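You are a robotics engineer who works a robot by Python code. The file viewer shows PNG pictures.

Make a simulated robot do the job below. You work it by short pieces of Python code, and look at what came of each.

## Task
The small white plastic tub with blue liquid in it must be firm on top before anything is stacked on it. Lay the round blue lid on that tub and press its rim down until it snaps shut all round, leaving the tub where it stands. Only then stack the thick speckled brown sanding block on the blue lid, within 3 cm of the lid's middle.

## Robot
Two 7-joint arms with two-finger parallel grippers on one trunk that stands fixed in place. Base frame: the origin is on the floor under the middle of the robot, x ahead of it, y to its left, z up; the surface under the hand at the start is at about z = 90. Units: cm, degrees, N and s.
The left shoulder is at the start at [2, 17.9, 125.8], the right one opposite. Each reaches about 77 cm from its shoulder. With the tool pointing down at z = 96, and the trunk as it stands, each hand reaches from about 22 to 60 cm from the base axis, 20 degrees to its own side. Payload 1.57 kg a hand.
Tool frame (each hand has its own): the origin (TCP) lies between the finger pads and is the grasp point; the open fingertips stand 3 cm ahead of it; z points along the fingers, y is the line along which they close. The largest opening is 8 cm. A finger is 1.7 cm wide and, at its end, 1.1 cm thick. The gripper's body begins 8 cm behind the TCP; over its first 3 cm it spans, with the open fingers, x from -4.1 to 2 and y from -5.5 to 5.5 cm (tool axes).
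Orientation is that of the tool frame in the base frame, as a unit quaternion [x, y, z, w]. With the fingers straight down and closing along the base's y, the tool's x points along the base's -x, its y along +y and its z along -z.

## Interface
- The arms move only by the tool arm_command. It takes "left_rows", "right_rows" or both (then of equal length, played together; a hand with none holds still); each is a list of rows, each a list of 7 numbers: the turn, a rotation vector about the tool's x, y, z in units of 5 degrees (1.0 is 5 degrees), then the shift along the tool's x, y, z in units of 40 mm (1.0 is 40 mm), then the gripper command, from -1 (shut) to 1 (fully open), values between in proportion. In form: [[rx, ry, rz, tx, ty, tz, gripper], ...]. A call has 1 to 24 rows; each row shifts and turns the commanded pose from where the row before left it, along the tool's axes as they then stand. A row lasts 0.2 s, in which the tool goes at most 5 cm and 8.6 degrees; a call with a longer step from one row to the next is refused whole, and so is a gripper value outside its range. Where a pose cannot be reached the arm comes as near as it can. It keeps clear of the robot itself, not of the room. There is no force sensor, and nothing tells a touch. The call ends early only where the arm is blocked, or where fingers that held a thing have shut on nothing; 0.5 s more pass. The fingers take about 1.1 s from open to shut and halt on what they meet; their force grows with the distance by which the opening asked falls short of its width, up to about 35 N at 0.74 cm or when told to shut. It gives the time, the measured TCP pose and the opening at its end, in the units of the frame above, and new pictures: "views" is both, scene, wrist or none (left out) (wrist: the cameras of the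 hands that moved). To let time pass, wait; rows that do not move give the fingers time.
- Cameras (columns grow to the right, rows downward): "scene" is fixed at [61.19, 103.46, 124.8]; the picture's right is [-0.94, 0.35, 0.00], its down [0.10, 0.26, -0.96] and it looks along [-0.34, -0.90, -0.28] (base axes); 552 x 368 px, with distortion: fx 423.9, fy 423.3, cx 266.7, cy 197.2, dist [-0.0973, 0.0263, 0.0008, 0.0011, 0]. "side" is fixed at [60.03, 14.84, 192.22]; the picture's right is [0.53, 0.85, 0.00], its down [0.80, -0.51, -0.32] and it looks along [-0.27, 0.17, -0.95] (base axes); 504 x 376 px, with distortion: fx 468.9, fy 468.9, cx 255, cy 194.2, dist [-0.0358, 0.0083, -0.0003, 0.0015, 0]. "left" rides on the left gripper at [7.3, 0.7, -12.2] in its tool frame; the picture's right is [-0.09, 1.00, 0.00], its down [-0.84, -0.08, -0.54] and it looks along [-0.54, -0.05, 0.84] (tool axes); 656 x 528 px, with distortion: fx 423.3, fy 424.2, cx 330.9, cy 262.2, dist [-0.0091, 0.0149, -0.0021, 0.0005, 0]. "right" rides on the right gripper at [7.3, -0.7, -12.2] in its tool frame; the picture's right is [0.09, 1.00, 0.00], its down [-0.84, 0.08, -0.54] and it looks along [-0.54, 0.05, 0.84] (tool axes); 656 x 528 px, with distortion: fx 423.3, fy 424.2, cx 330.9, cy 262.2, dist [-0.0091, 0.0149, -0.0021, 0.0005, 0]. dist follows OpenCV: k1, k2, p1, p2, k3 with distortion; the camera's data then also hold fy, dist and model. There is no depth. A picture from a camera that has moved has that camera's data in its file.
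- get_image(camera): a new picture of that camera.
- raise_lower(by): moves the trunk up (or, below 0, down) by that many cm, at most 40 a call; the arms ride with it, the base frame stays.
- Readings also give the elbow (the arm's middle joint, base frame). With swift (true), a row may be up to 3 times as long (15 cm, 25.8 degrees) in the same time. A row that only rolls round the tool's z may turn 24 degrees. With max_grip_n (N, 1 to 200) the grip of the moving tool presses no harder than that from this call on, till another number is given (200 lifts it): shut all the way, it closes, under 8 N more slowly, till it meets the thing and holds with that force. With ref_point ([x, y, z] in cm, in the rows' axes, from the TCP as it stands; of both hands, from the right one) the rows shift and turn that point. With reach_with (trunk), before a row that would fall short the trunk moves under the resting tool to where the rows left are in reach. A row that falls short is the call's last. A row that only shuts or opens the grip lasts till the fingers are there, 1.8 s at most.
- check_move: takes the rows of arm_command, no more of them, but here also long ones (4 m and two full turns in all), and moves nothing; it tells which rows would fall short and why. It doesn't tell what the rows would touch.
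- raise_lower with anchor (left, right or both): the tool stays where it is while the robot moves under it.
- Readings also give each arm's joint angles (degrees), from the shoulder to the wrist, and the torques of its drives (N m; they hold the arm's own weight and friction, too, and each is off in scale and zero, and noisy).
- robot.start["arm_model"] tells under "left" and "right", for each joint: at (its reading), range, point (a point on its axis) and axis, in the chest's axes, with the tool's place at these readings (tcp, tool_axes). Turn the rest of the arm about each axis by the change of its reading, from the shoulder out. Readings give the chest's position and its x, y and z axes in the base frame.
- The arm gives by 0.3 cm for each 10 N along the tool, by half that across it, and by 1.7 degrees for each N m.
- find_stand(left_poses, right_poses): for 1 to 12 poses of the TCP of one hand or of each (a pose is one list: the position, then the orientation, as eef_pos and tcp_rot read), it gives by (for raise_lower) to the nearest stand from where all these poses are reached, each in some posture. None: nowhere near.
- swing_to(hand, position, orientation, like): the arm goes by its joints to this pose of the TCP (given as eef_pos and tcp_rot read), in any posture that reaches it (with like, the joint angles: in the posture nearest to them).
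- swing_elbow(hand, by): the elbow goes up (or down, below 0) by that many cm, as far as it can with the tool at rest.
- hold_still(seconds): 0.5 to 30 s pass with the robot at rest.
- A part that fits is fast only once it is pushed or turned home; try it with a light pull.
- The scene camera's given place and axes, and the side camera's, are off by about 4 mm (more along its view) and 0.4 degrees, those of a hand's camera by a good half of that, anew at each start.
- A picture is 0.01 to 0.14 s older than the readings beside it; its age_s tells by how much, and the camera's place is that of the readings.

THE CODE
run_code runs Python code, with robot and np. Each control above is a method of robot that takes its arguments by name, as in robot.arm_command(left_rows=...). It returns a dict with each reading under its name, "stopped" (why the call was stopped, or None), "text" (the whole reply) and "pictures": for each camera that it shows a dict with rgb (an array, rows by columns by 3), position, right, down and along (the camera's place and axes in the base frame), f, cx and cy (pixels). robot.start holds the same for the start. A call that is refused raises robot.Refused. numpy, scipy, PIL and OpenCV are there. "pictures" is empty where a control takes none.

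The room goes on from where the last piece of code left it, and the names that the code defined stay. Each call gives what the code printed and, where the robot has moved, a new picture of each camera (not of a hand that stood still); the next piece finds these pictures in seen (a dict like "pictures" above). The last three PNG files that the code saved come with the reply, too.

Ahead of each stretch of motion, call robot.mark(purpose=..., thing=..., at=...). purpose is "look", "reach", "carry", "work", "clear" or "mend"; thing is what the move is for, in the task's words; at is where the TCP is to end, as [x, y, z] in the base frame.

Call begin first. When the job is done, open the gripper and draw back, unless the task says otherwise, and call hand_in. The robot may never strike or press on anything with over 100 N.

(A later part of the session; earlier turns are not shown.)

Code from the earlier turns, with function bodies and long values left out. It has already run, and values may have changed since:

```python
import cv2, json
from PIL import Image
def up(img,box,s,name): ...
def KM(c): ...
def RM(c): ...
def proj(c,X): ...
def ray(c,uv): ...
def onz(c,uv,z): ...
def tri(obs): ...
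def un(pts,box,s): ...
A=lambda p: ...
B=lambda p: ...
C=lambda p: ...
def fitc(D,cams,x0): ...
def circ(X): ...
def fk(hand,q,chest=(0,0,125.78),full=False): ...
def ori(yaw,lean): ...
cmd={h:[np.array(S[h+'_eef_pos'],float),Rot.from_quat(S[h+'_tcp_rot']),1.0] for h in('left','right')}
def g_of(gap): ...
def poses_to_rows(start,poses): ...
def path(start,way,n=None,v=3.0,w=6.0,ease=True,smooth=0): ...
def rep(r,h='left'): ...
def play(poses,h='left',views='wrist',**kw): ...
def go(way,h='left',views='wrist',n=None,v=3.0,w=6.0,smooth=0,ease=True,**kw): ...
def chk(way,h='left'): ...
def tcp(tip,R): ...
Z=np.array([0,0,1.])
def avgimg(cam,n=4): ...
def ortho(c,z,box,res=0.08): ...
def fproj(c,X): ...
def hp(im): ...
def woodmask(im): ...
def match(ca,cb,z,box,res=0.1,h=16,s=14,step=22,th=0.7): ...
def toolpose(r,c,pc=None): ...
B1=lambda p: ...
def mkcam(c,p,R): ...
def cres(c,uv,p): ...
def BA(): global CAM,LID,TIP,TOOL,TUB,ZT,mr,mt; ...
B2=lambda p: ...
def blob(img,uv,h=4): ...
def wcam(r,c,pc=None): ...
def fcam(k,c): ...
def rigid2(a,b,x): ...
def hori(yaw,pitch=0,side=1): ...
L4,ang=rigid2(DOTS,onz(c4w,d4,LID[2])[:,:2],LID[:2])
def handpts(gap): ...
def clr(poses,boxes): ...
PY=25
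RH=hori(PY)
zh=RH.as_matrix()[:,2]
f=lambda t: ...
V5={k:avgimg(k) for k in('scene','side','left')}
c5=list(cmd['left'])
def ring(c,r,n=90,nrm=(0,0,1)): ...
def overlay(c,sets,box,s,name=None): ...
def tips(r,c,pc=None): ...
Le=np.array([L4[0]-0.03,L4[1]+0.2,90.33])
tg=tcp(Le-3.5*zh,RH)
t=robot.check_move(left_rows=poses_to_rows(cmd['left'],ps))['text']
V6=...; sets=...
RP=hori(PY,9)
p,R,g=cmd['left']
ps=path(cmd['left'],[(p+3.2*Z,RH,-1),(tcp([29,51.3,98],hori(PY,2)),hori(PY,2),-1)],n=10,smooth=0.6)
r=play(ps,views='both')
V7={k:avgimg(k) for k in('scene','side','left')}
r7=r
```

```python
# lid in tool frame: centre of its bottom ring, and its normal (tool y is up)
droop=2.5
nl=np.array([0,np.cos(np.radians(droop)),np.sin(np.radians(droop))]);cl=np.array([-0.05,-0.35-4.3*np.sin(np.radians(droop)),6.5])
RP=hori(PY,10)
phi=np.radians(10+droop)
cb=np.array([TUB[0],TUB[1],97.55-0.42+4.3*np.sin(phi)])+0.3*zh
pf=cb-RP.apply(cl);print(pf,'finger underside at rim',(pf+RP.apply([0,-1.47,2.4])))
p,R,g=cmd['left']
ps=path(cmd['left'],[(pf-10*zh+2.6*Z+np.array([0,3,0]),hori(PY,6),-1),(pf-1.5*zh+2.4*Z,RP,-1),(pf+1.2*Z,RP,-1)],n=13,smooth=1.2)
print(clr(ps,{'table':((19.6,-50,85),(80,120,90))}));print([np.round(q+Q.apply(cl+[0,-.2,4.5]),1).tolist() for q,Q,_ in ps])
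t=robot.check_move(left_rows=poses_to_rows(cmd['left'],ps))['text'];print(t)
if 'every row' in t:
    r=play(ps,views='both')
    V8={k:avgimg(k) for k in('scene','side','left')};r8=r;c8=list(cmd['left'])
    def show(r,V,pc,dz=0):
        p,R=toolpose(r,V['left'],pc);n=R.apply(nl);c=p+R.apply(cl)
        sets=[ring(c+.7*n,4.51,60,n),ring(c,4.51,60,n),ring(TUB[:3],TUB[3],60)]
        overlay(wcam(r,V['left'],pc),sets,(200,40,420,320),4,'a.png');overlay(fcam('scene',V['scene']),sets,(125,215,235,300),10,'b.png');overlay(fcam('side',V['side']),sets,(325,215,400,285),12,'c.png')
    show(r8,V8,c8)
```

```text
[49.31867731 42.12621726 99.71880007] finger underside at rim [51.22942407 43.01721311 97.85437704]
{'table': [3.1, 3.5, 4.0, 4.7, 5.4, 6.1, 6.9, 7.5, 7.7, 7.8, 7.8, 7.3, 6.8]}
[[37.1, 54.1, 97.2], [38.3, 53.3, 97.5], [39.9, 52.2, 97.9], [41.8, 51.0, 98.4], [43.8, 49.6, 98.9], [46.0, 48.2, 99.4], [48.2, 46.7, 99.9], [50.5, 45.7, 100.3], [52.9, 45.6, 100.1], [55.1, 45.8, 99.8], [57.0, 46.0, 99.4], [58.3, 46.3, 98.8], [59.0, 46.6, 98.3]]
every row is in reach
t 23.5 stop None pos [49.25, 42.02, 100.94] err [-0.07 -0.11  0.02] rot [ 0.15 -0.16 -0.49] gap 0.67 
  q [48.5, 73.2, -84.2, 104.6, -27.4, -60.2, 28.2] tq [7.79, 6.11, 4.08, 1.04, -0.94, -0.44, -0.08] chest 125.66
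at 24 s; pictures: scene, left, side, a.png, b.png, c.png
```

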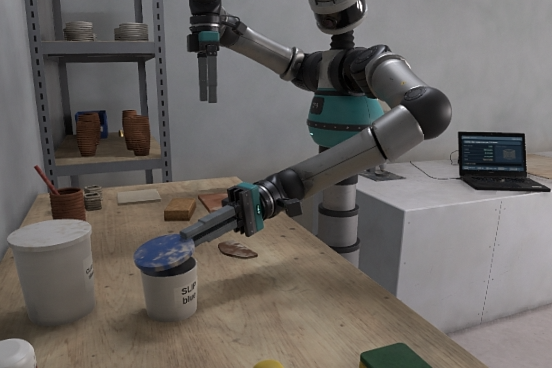

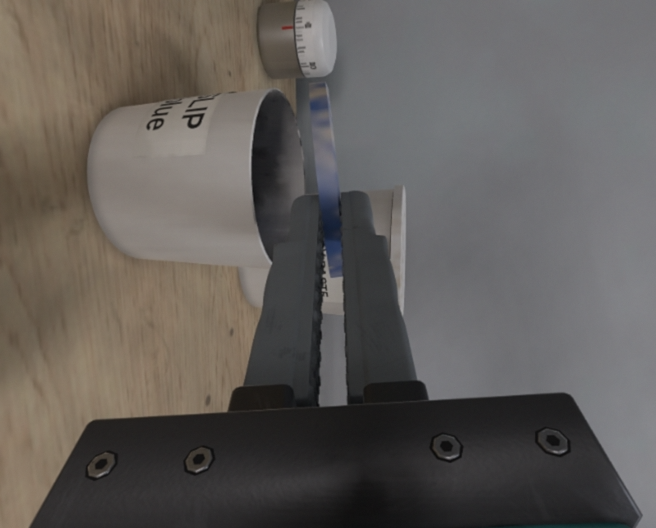

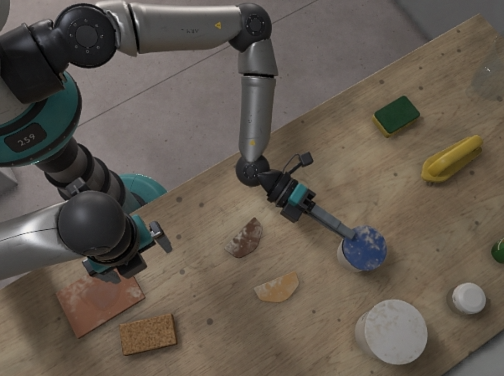

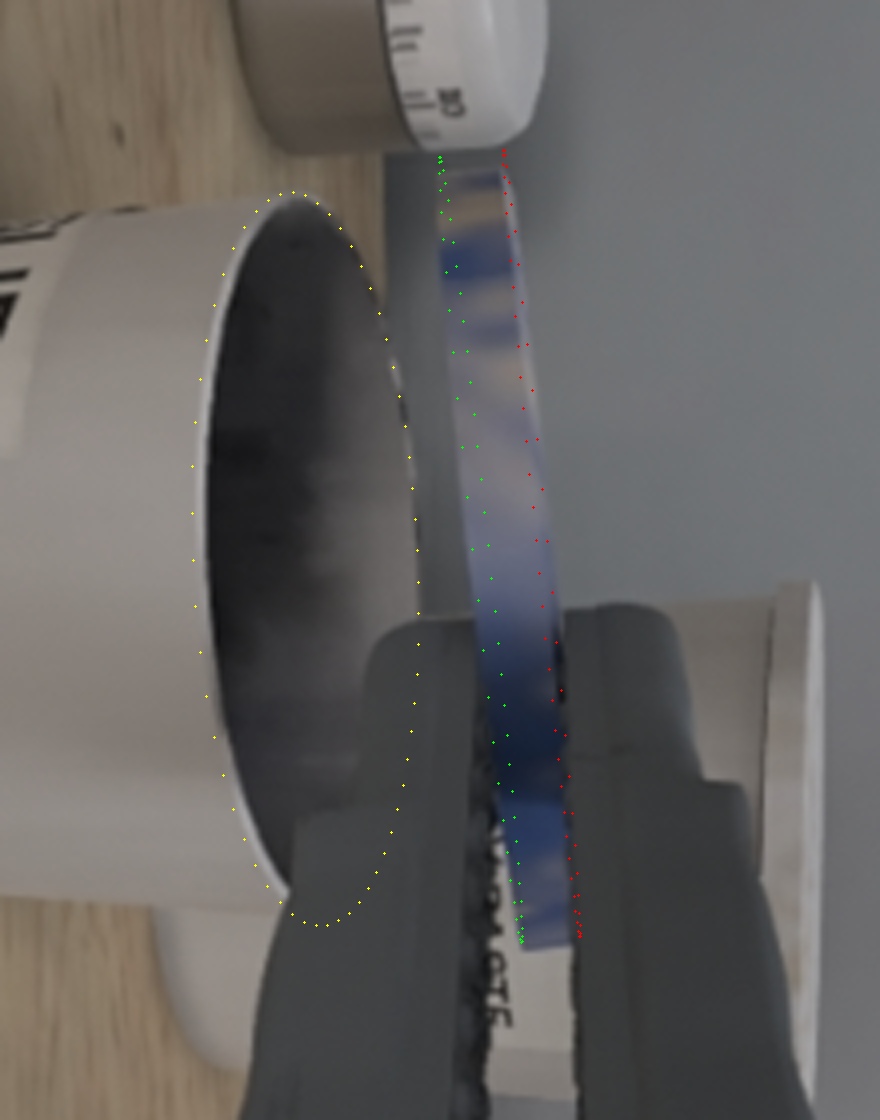

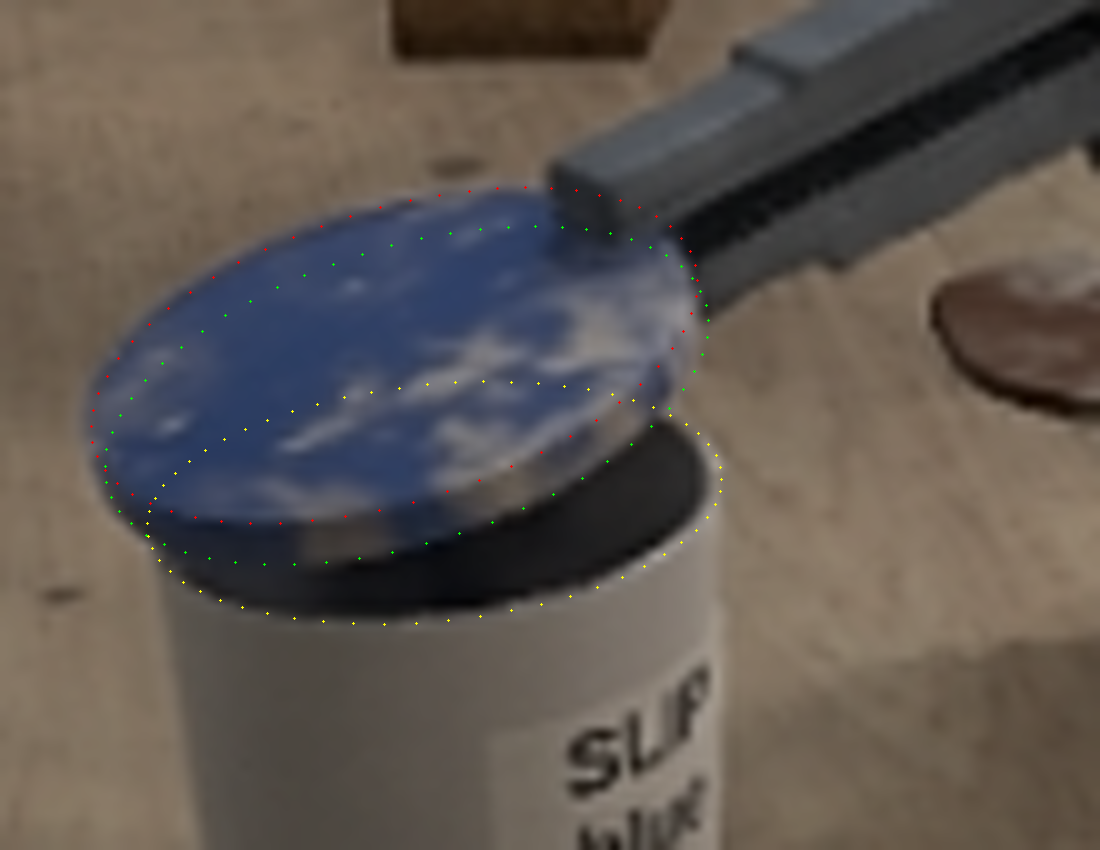

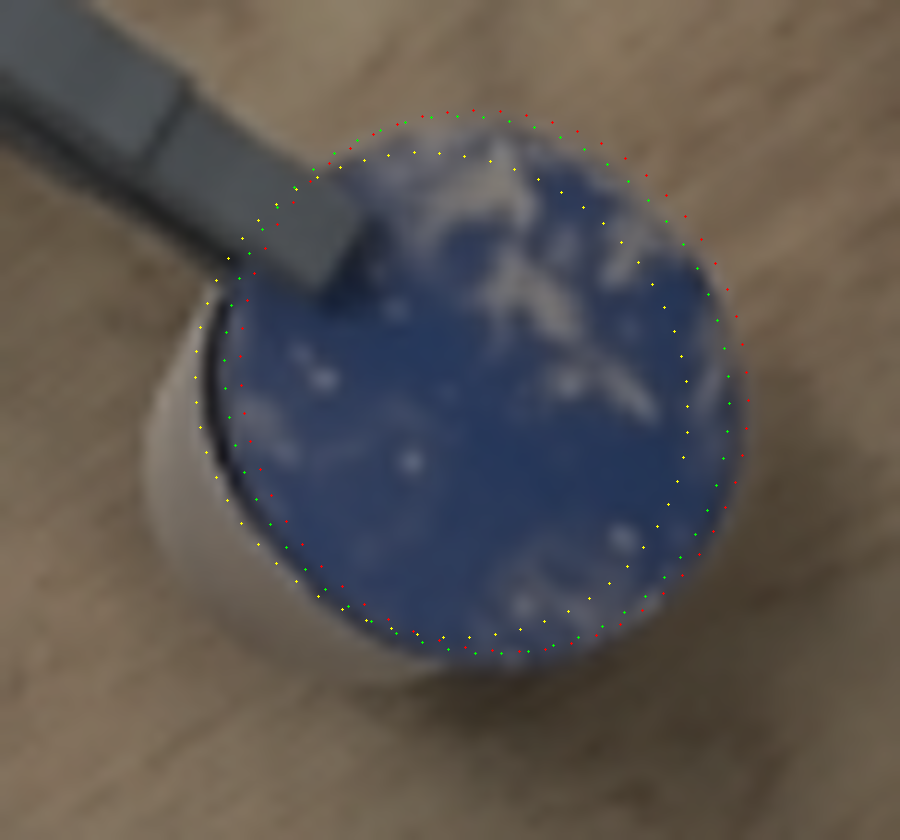

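```python
xh=RH.as_matrix()[:,0]
cl=cl+np.array([-0.17,-0.03,0.08])
pf2=pf+0.27*xh-0.1*Z
r=go([(pf2+0.65*Z,RP,-1),(pf2,RP,-1)],n=5,views='both')
V9={k:avgimg(k) for k in('scene','side','left')};r9=r;c9=list(cmd['left'])
show(r9,V9,c9)
p,R=toolpose(r9,V9['left'],c9);c=p+R.apply(cl);print((c-TUB[:3])@zh,(c-TUB[:3])@xh,c[2])
```

```text
t 24.8 stop None pos [49.25, 42.22, 99.91] err [ 0.05 -0.15  0.29] rot [ 0.15 -0.39  0.22] gap 0.67 
  q [49.4, 71.9, -87.2, 102.4, -28.9, -61.0, 30.8] tq [7.23, 5.0, 3.52, 0.52, -0.66, -0.24, -0.05] chest 125.85
0.4215879388238255 0.07906299014197542 98.16602620124442
at 25 s; pictures: scene, left, side, a.png, b.png, c.png
```

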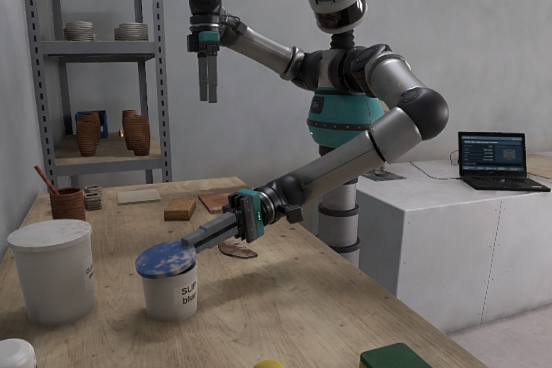

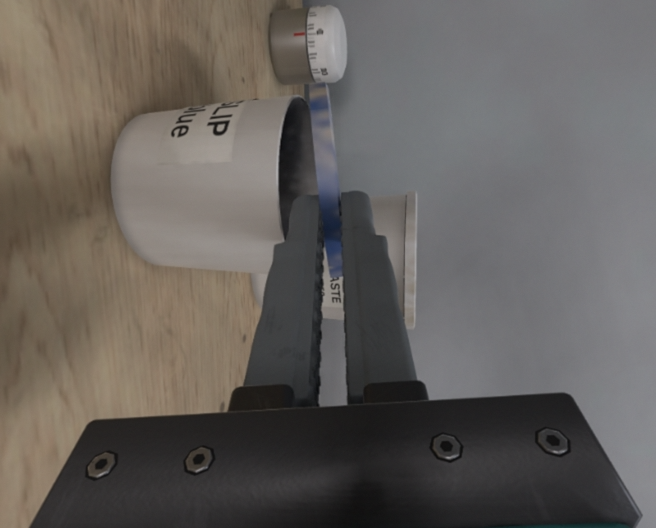

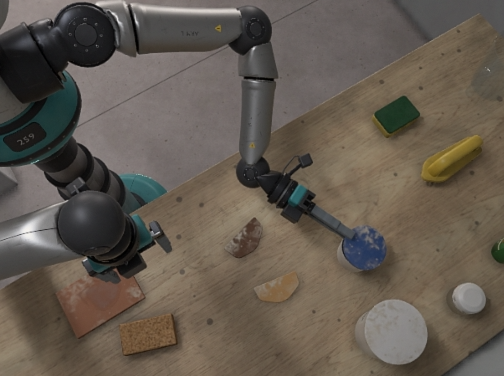

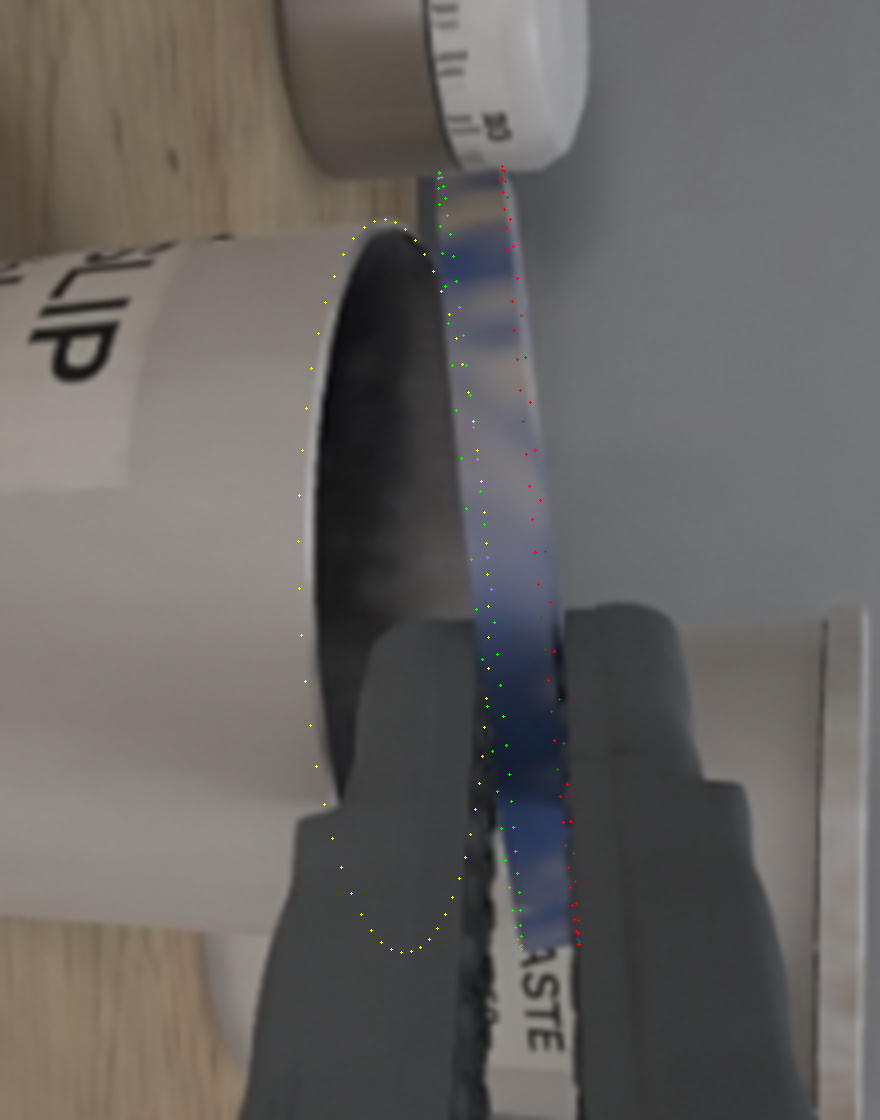

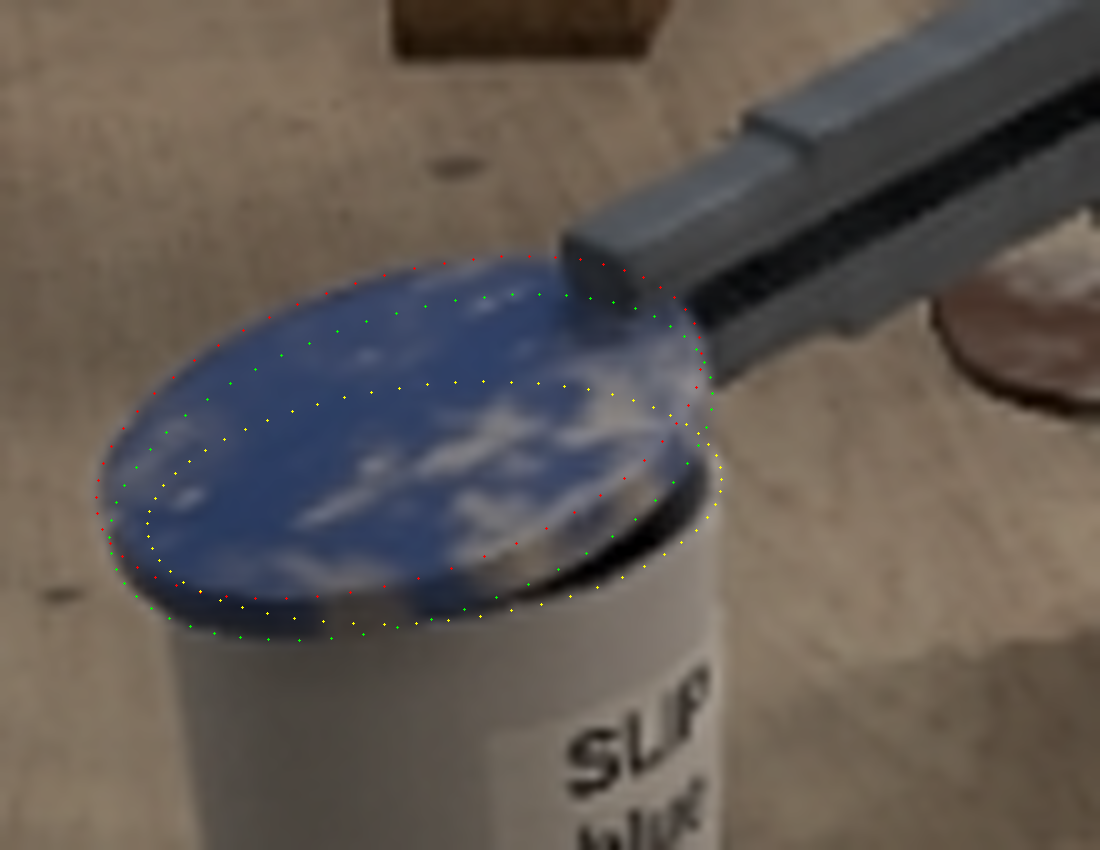

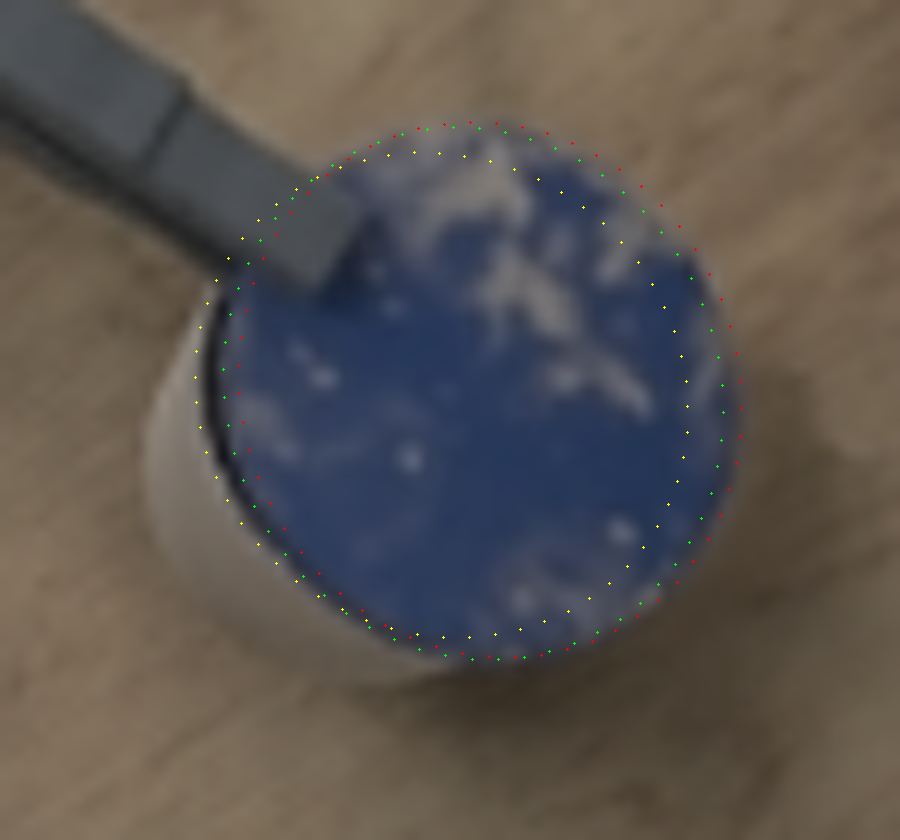

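```python
g16=g_of(1.6);p,R,g=cmd['left']
robot.mark(purpose='clear',thing='round blue lid',at=[float(x) for x in p-2.6*zh])
ps=[[p-0.18*zh-0.05*xh,R,-1],[p-0.18*zh-0.05*xh,R,g16]]
ps+=path(ps[-1],[(p-2.6*zh-0.05*xh,R,g16)],n=10,ease=False)
r=play(ps,views='both')
V10={k:avgimg(k) for k in('scene','side','left')};r10=r;c10=list(cmd['left'])
def show2(r,V,pc,ztop,wbox=(200,20,420,300),ws=4):
    c=np.array([TUB[0],TUB[1],ztop])
    sets=[ring(c,4.49,60),ring(c-.7*Z,4.49,60)]
    overlay(wcam(r,V['left'],pc),sets,wbox,ws,'a.png');overlay(fcam('scene',V['scene']),sets,(125,235,235,330),10,'b.png');overlay(fcam('side',V['side']),sets,(325,215,400,285),12,'c.png')
show2(r,V10,c10,97.6)
```

```text
t 27.7 stop None pos [46.78, 41.33, 99.88] err [-0.09  0.1   0.26] rot [ 0.25 -0.07  0.15] gap 1.53 
  q [47.4, 74.3, -87.6, 108.5, -29.7, -65.1, 30.7] tq [6.17, 4.83, 2.9, 0.96, -0.59, -0.11, -0.07] chest 125.85
at 28 s; pictures: scene, left, side, a.png, b.png, c.png
```

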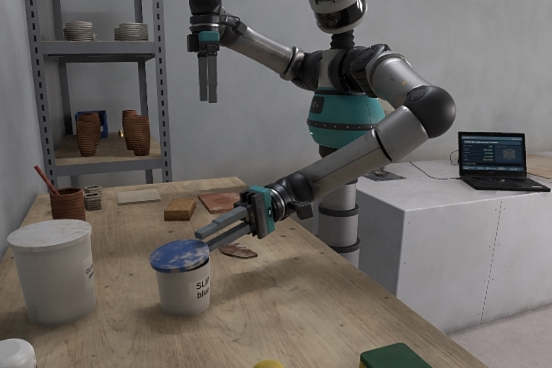

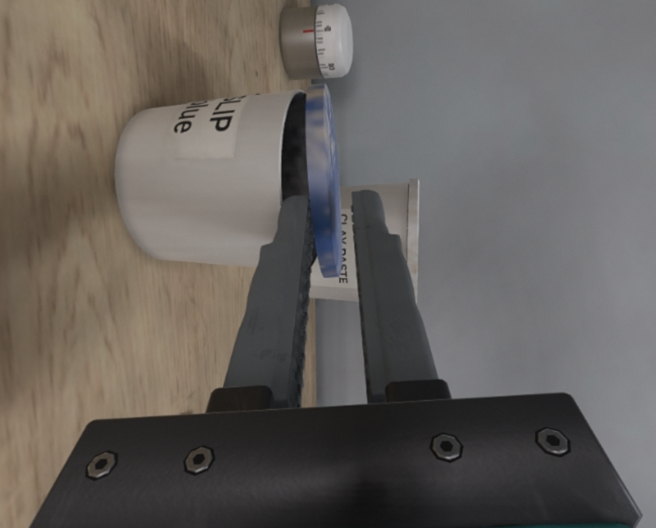

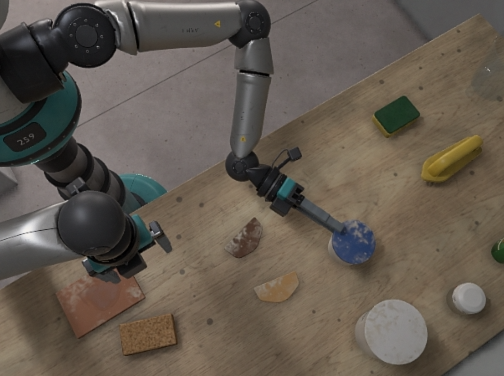

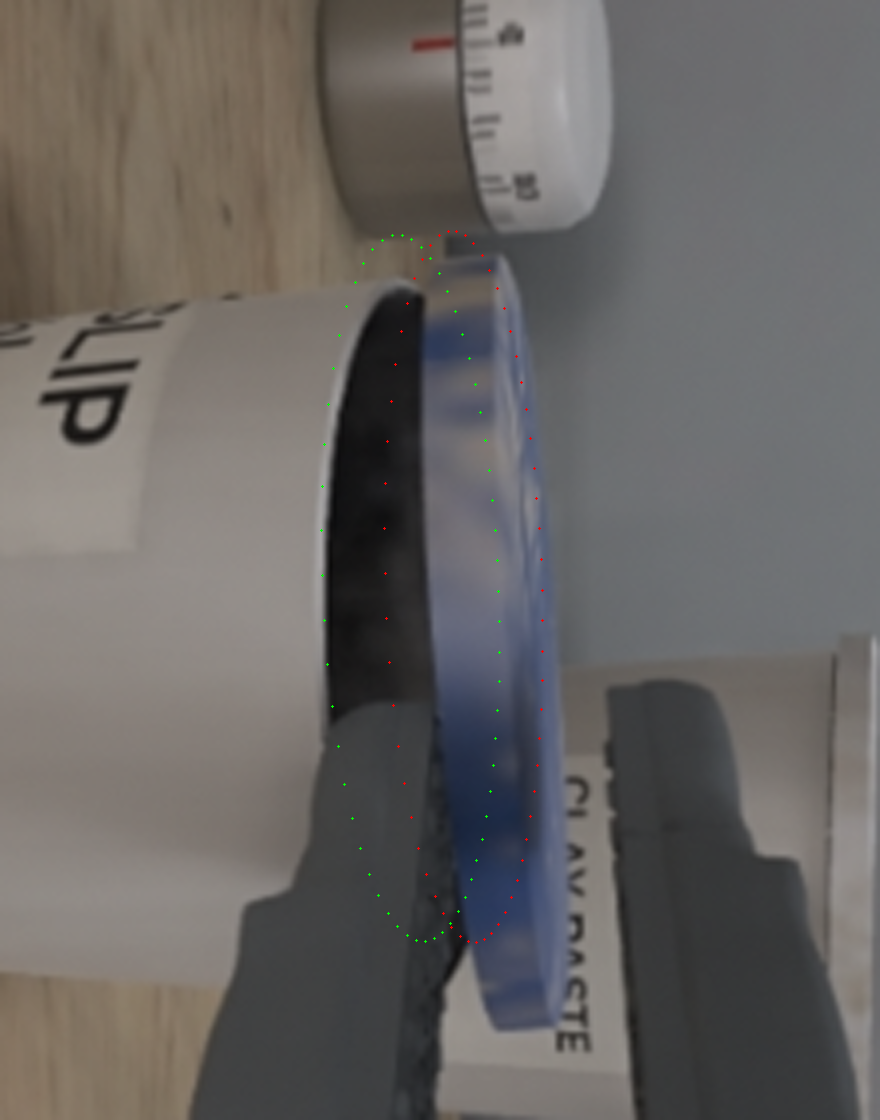

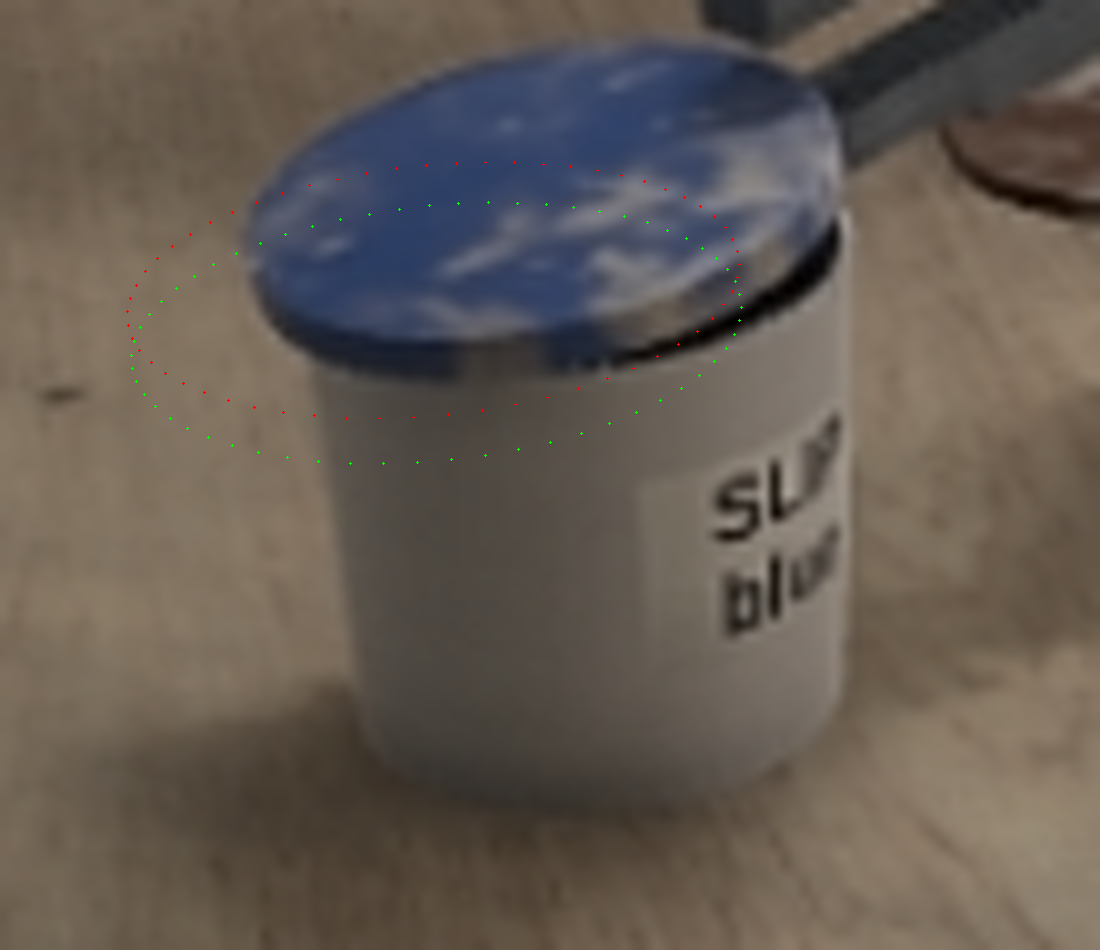

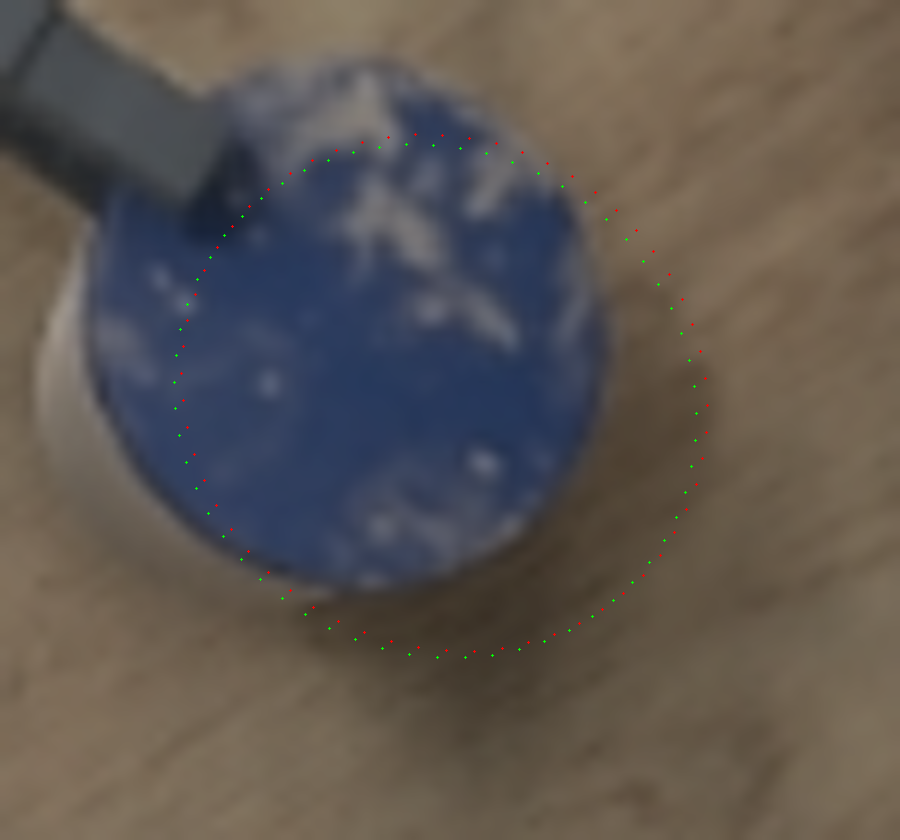

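```python
c10w=wcam(r10,V10['left'],c10);c9w=wcam(r9,V9['left'],c9);c8w=wcam(r8,V8['left'],c8)
def shift(a,b,box,s=25):
    x0,y0,x1,y1=box;ga=cv2.cvtColor(a,cv2.COLOR_RGB2GRAY).astype(np.float32);gb=cv2.cvtColor(b,cv2.COLOR_RGB2GRAY).astype(np.float32)
    r=cv2.matchTemplate(gb[y0-s:y1+s,x0-s:x1+s],ga[y0:y1,x0:x1],cv2.TM_CCOEFF_NORMED);k,l=np.unravel_index(r.argmax(),r.shape)
    dk=.5*(r[k-1,l]-r[k+1,l])/(r[k-1,l]-2*r[k,l]+r[k+1,l]);dl=.5*(r[k,l-1]-r[k,l+1])/(r[k,l-1]-2*r[k,l]+r[k,l+1])
    return np.array([l-s+dl,k-s+dk]),r.max()
d,q=shift(V9['scene']['rgb'],V10['scene']['rgb'],(172,286,200,312));print(d,q)
X=onz(CAM['scene'],[(188,296),np.array((188,296))+d],94);dT=X[1]-X[0];print(dT,dT@zh,dT@xh)
T2=TUB[:3]+dT
p,R=toolpose(r10,V10['left'],c10);h=r10['left_finger_gap']/2
fing=R.apply([[x,y,z] for x in(-.8,.8) for y in(-h,-h-1.1) for z in np.arange(0,3.01,.25)])+p
print('rim in tool',R.inv().apply(T2-4.22*zh-p),'underside',-h-1.1)
overlay(c10w,[ring(T2,4.22,120),fing],(240,150,380,290),7,'a.png')
def bright(c,gm=0.6): d=dict(c);d['rgb']=(255*(c['rgb']/255.)**gm).astype(np.uint8);return d
overlay(bright(c10w),[],(240,150,380,290),7,'b.png')
overlay(fcam('scene',V10['scene']),[ring(T2,4.22,60),fing],(135,225,235,325),10,'c.png')
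for r_ in (r7,r8,r9,r10):
    P,O,pts,axs=fk('left',r_['left_joint angles'],np.array(r_['chest position']),True)
    tip=P+2.3*O[:,2];print(np.round(P-r_['left_eef_pos'],2),r_['left_joint torques'],np.round([-np.cross(a,tip-b)[2]/100 for a,b in zip(axs,pts)],2))
```

```text
[13.97032095 -5.26384434] 0.79926115
[-2.22943443 -0.8572242   0.        ] -2.382832384791132 0.16529073357747345
rim in tool [-0.17688106 -2.04579037  2.3612537 ] underside -1.8650000000000002
[ 0.09 -0.11  0.03] [2.6, 9.29, 1.07, 0.4, -0.6, -0.74, -0.09] [-0.26 -0.29 -0.27  0.03  0.09  0.22  0.  ]
[ 0.1   0.02 -0.08] [7.79, 6.11, 4.08, 1.04, -0.94, -0.44, -0.08] [-0.49 -0.17 -0.42 -0.02  0.18  0.11  0.  ]
[-0.03 -0.08 -0.09] [7.23, 5.0, 3.52, 0.52, -0.66, -0.24, -0.05] [-0.49 -0.17 -0.41 -0.01  0.17  0.12  0.  ]
[ 0.08 -0.28 -0.03] [6.17, 4.83, 2.9, 0.96, -0.59, -0.11, -0.07] [-0.47 -0.16 -0.4  -0.02  0.18  0.12  0.  ]
at 28 s; pictures: a.png, b.png, c.png
```

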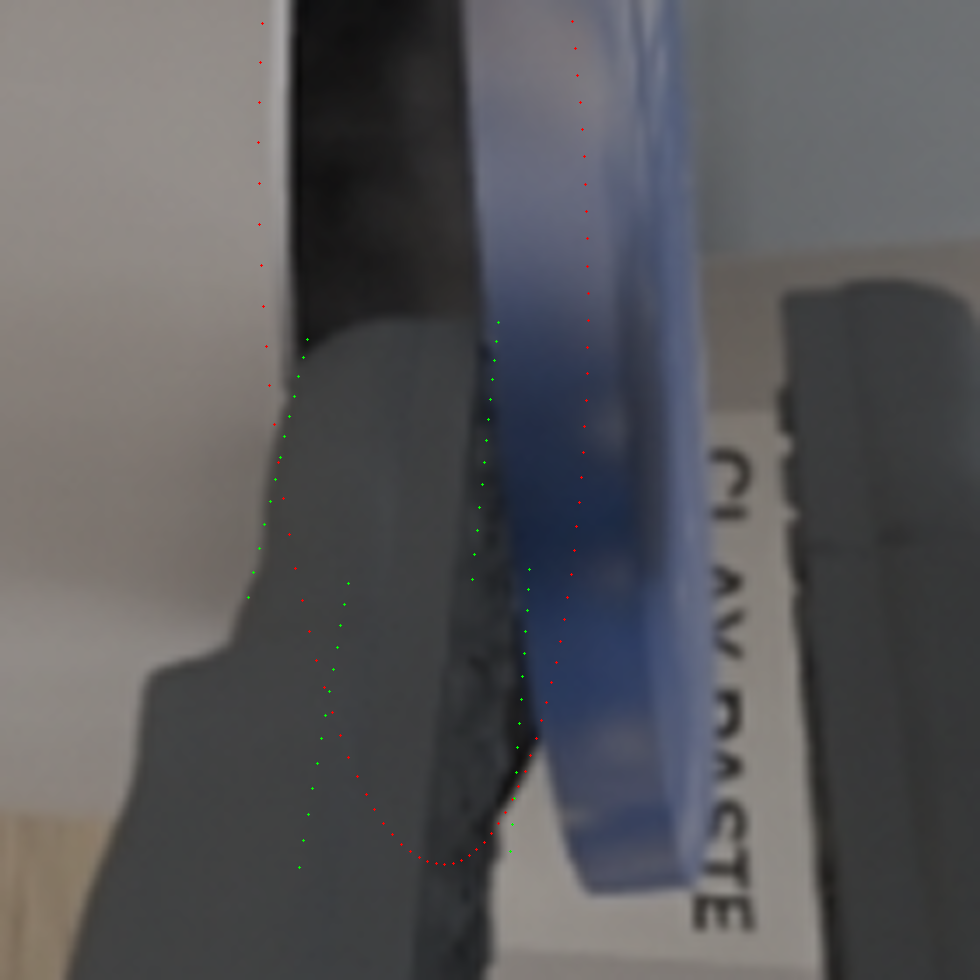

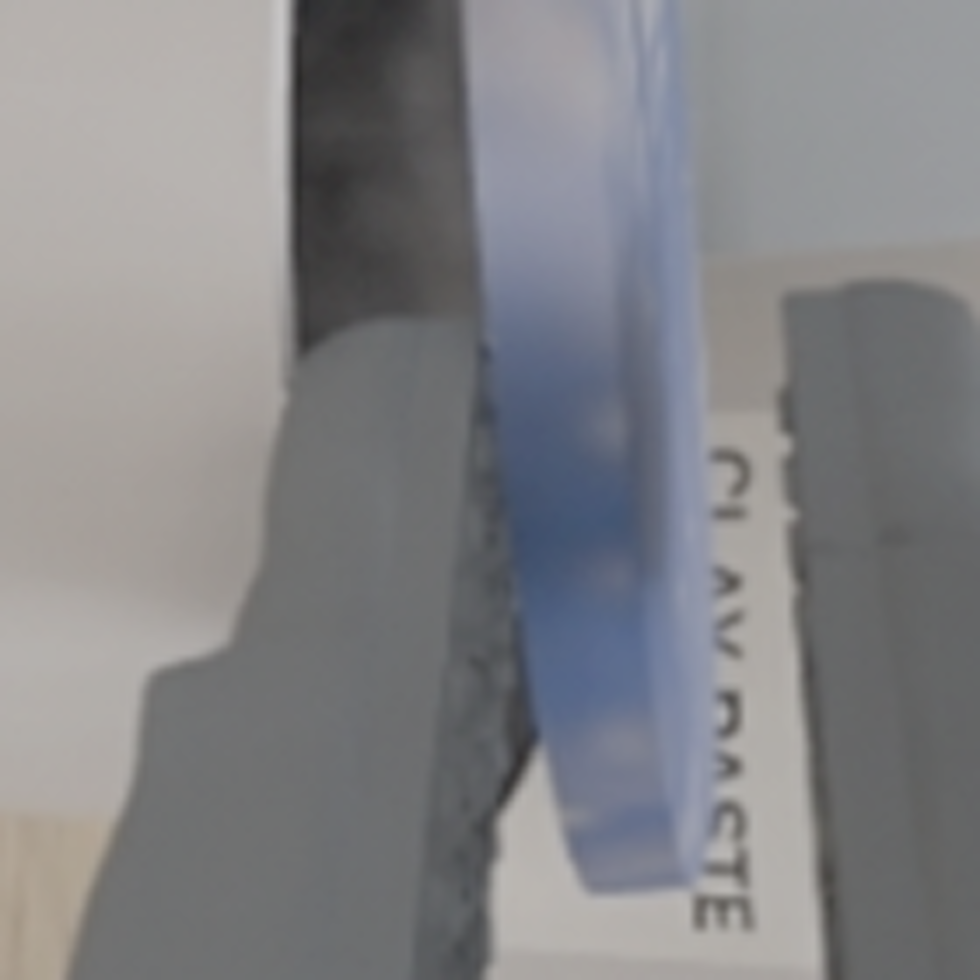

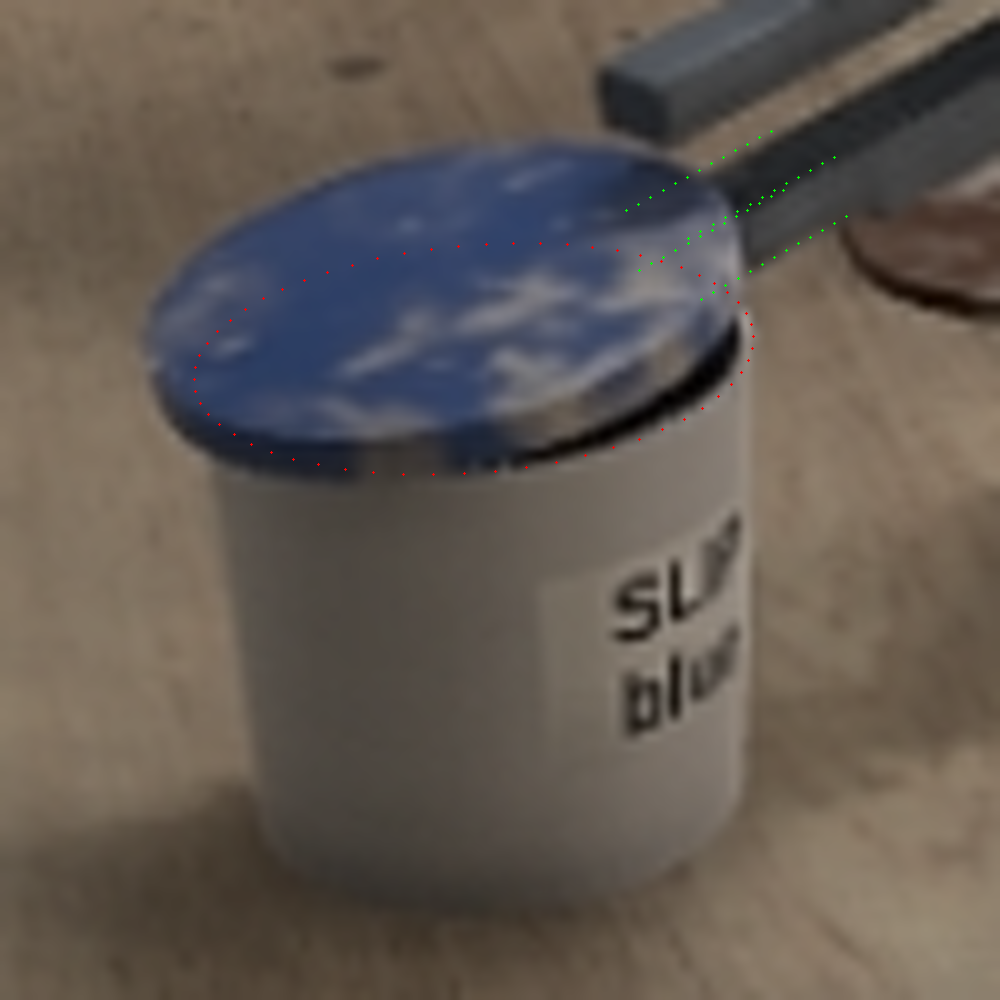

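```python
p,R,g=cmd['left']
robot.mark(purpose='mend',thing='small white plastic tub',at=[float(x) for x in p+2.45*zh])
r=go([(p+2.45*zh-0.08*xh,R,g)],n=9,views='both')
V11={k:avgimg(k) for k in('scene','side','left')};r11=r;c11=list(cmd['left'])
def tubshift(V):
    d,q=shift(V9['scene']['rgb'],V['scene']['rgb'],(172,286,200,312))
    X=onz(CAM['scene'],[(188,296),np.array((188,296))+d],94);dT=X[1]-X[0];print('tub shift',d,q,dT,dT@zh,dT@xh);return dT
dT=tubshift(V11)
show2(r,V11,c11,97.6)
```

```text
t 29.9 stop None pos [49.1, 42.0, 99.75] err [-0.02 -0.19  0.13] rot [ 0.06 -0.05  0.1 ] gap 1.52 
  q [48.5, 72.0, -86.4, 102.9, -28.9, -61.0, 30.5] tq [7.61, 5.16, 3.32, 0.56, -0.41, -0.12, -0.15] chest 125.85
tub shift [ 3.59116629 -1.06769504] 0.7734388 [-0.54741223 -0.13435168  0.        ] -0.5529034441832109 0.10958243116101059
at 30 s; pictures: scene, left, side, a.png, b.png, c.png
```

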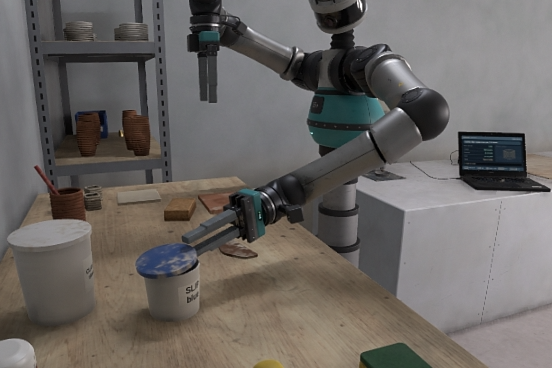

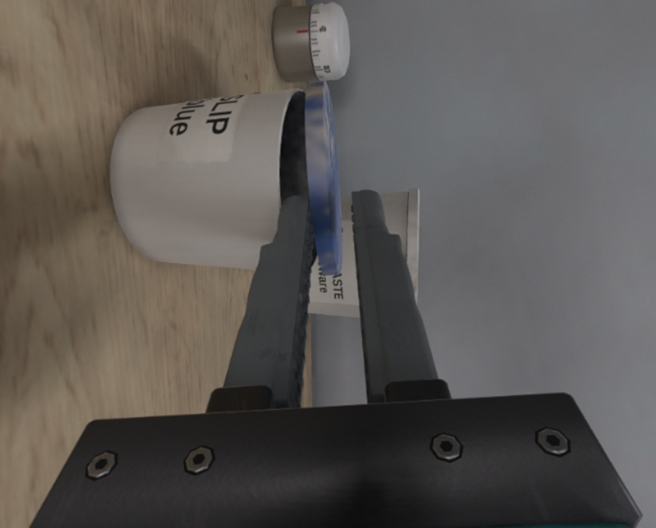

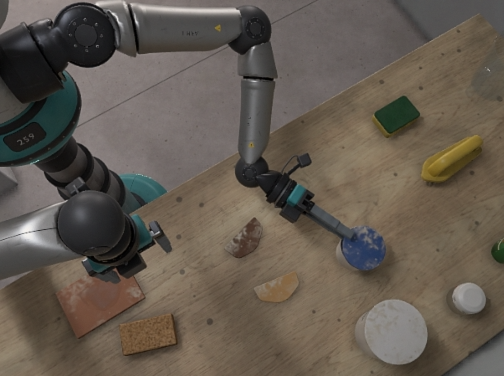

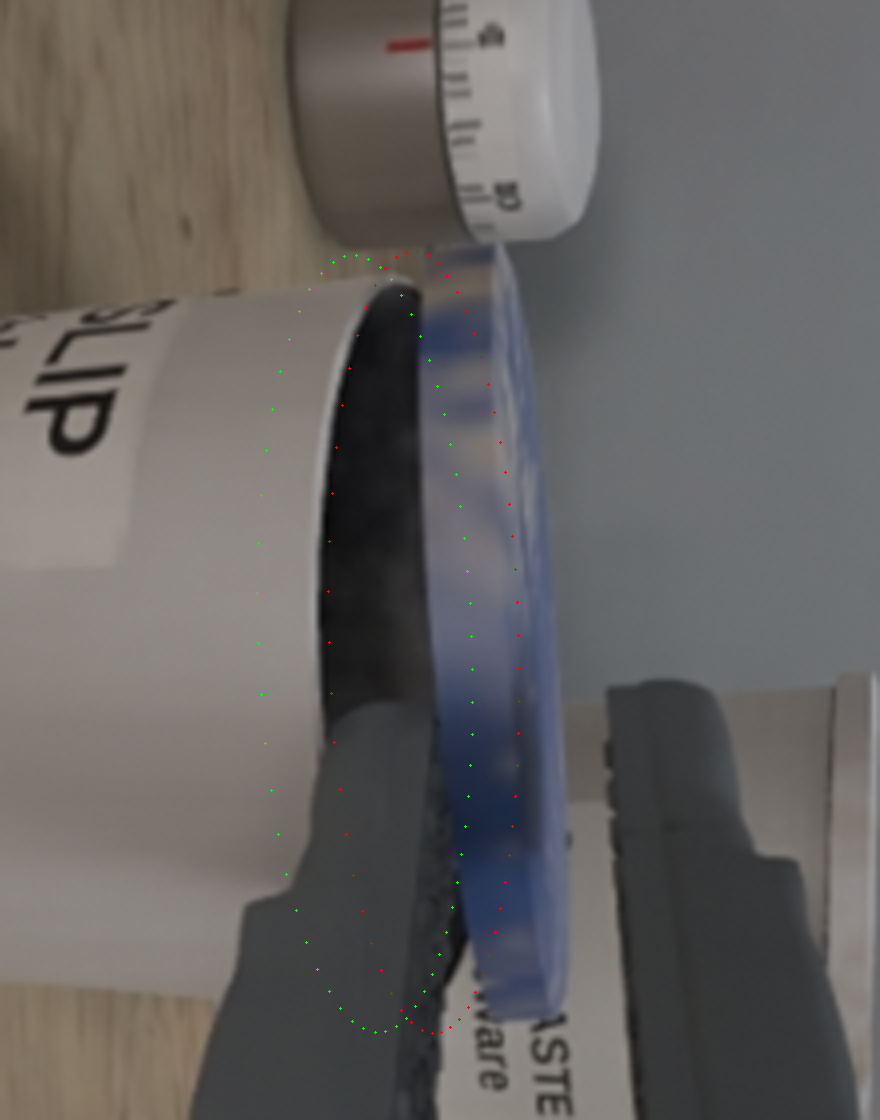

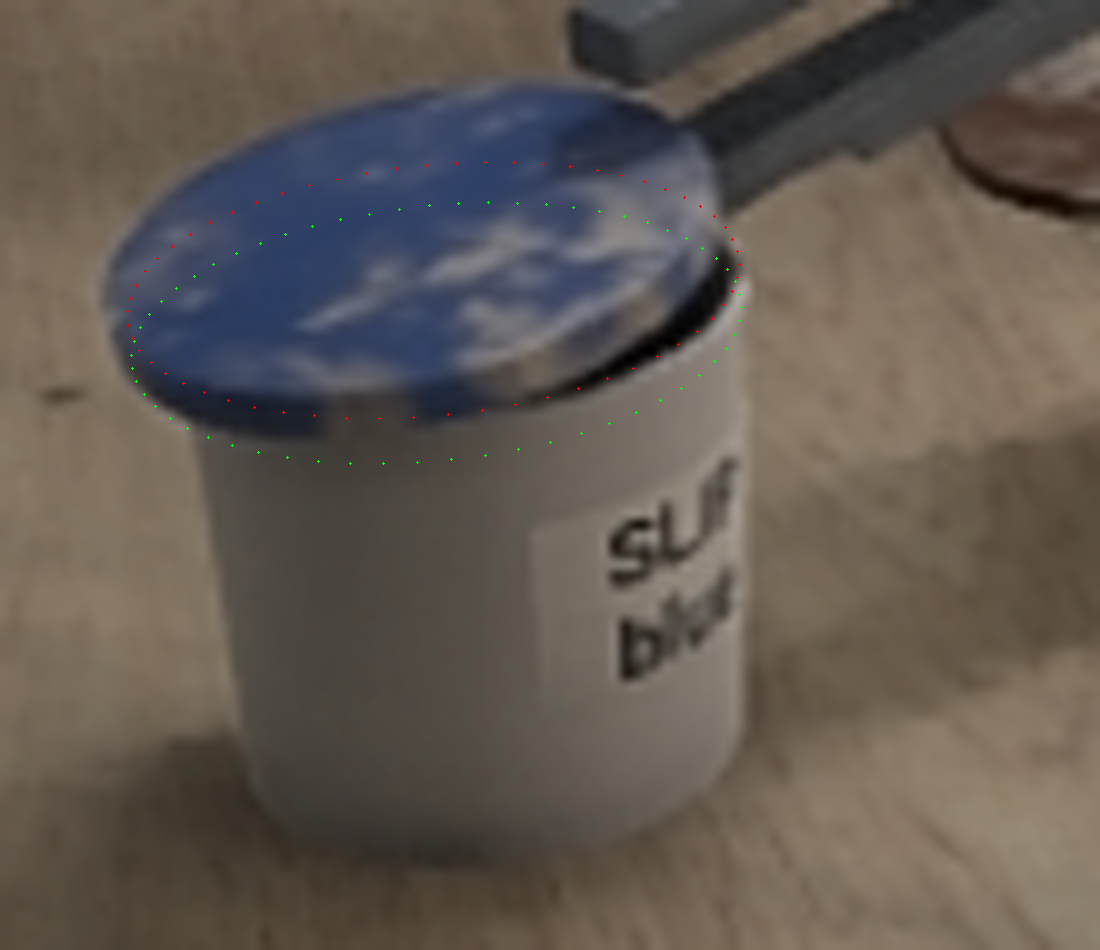

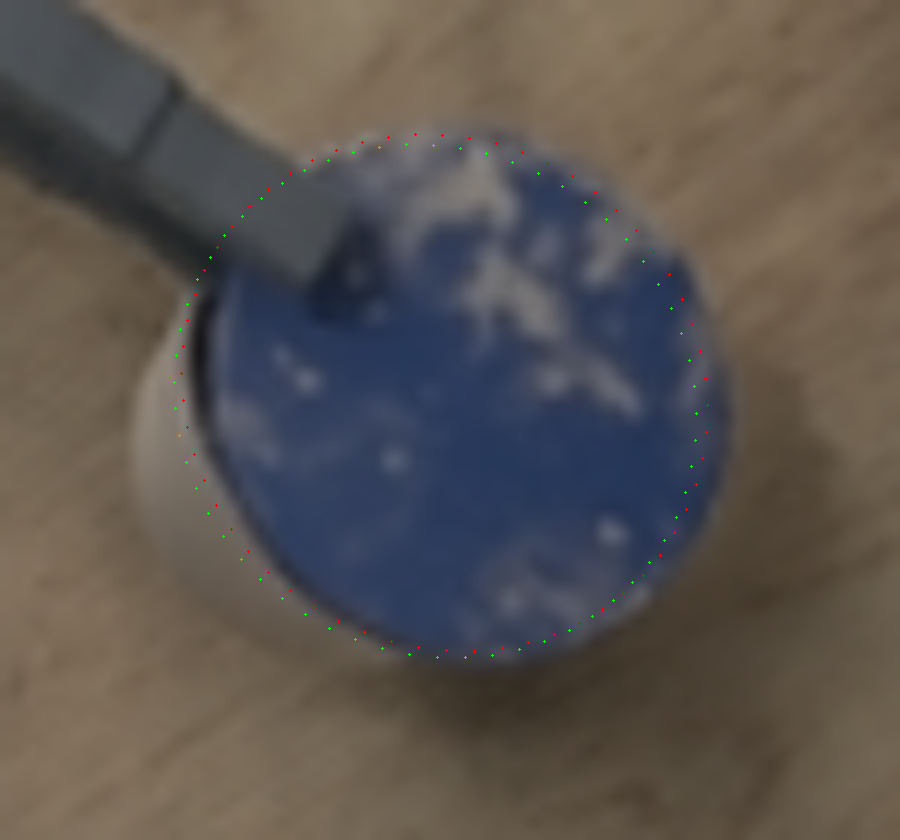

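```python
p,R,g=cmd['left']
robot.mark(purpose='clear',thing='round blue lid',at=[float(x) for x in p-2.6*zh+0.6*Z])
r=go([(p+0.6*Z,R,g),(p+0.62*Z-0.9*zh,R,g)],n=7,ease=False,views='both')
V12={k:avgimg(k) for k in('scene','side','left')};r12=r;c12=list(cmd['left'])
dT=tubshift(V12)
TUB0=TUB.copy();TUB=TUB0+np.r_[dT,0]
show2(r,V12,c12,97.6)
```

```text
t 31.8 stop None pos [48.35, 41.76, 100.32] err [ 0.04 -0.05  0.08] rot [0.11 0.02 0.16] gap 1.58 
  q [48.4, 73.5, -86.1, 105.9, -28.2, -62.2, 29.5] tq [7.55, 6.2, 3.95, 0.86, -0.99, -0.34, -0.06] chest 125.85
tub shift [ 3.47874865 -0.92558854] 0.75567275 [-0.52406338 -0.09869338  0.        ] -0.5166723479578403 0.13203217265123515
at 32 s; pictures: scene, left, side, a.png, b.png, c.png
```

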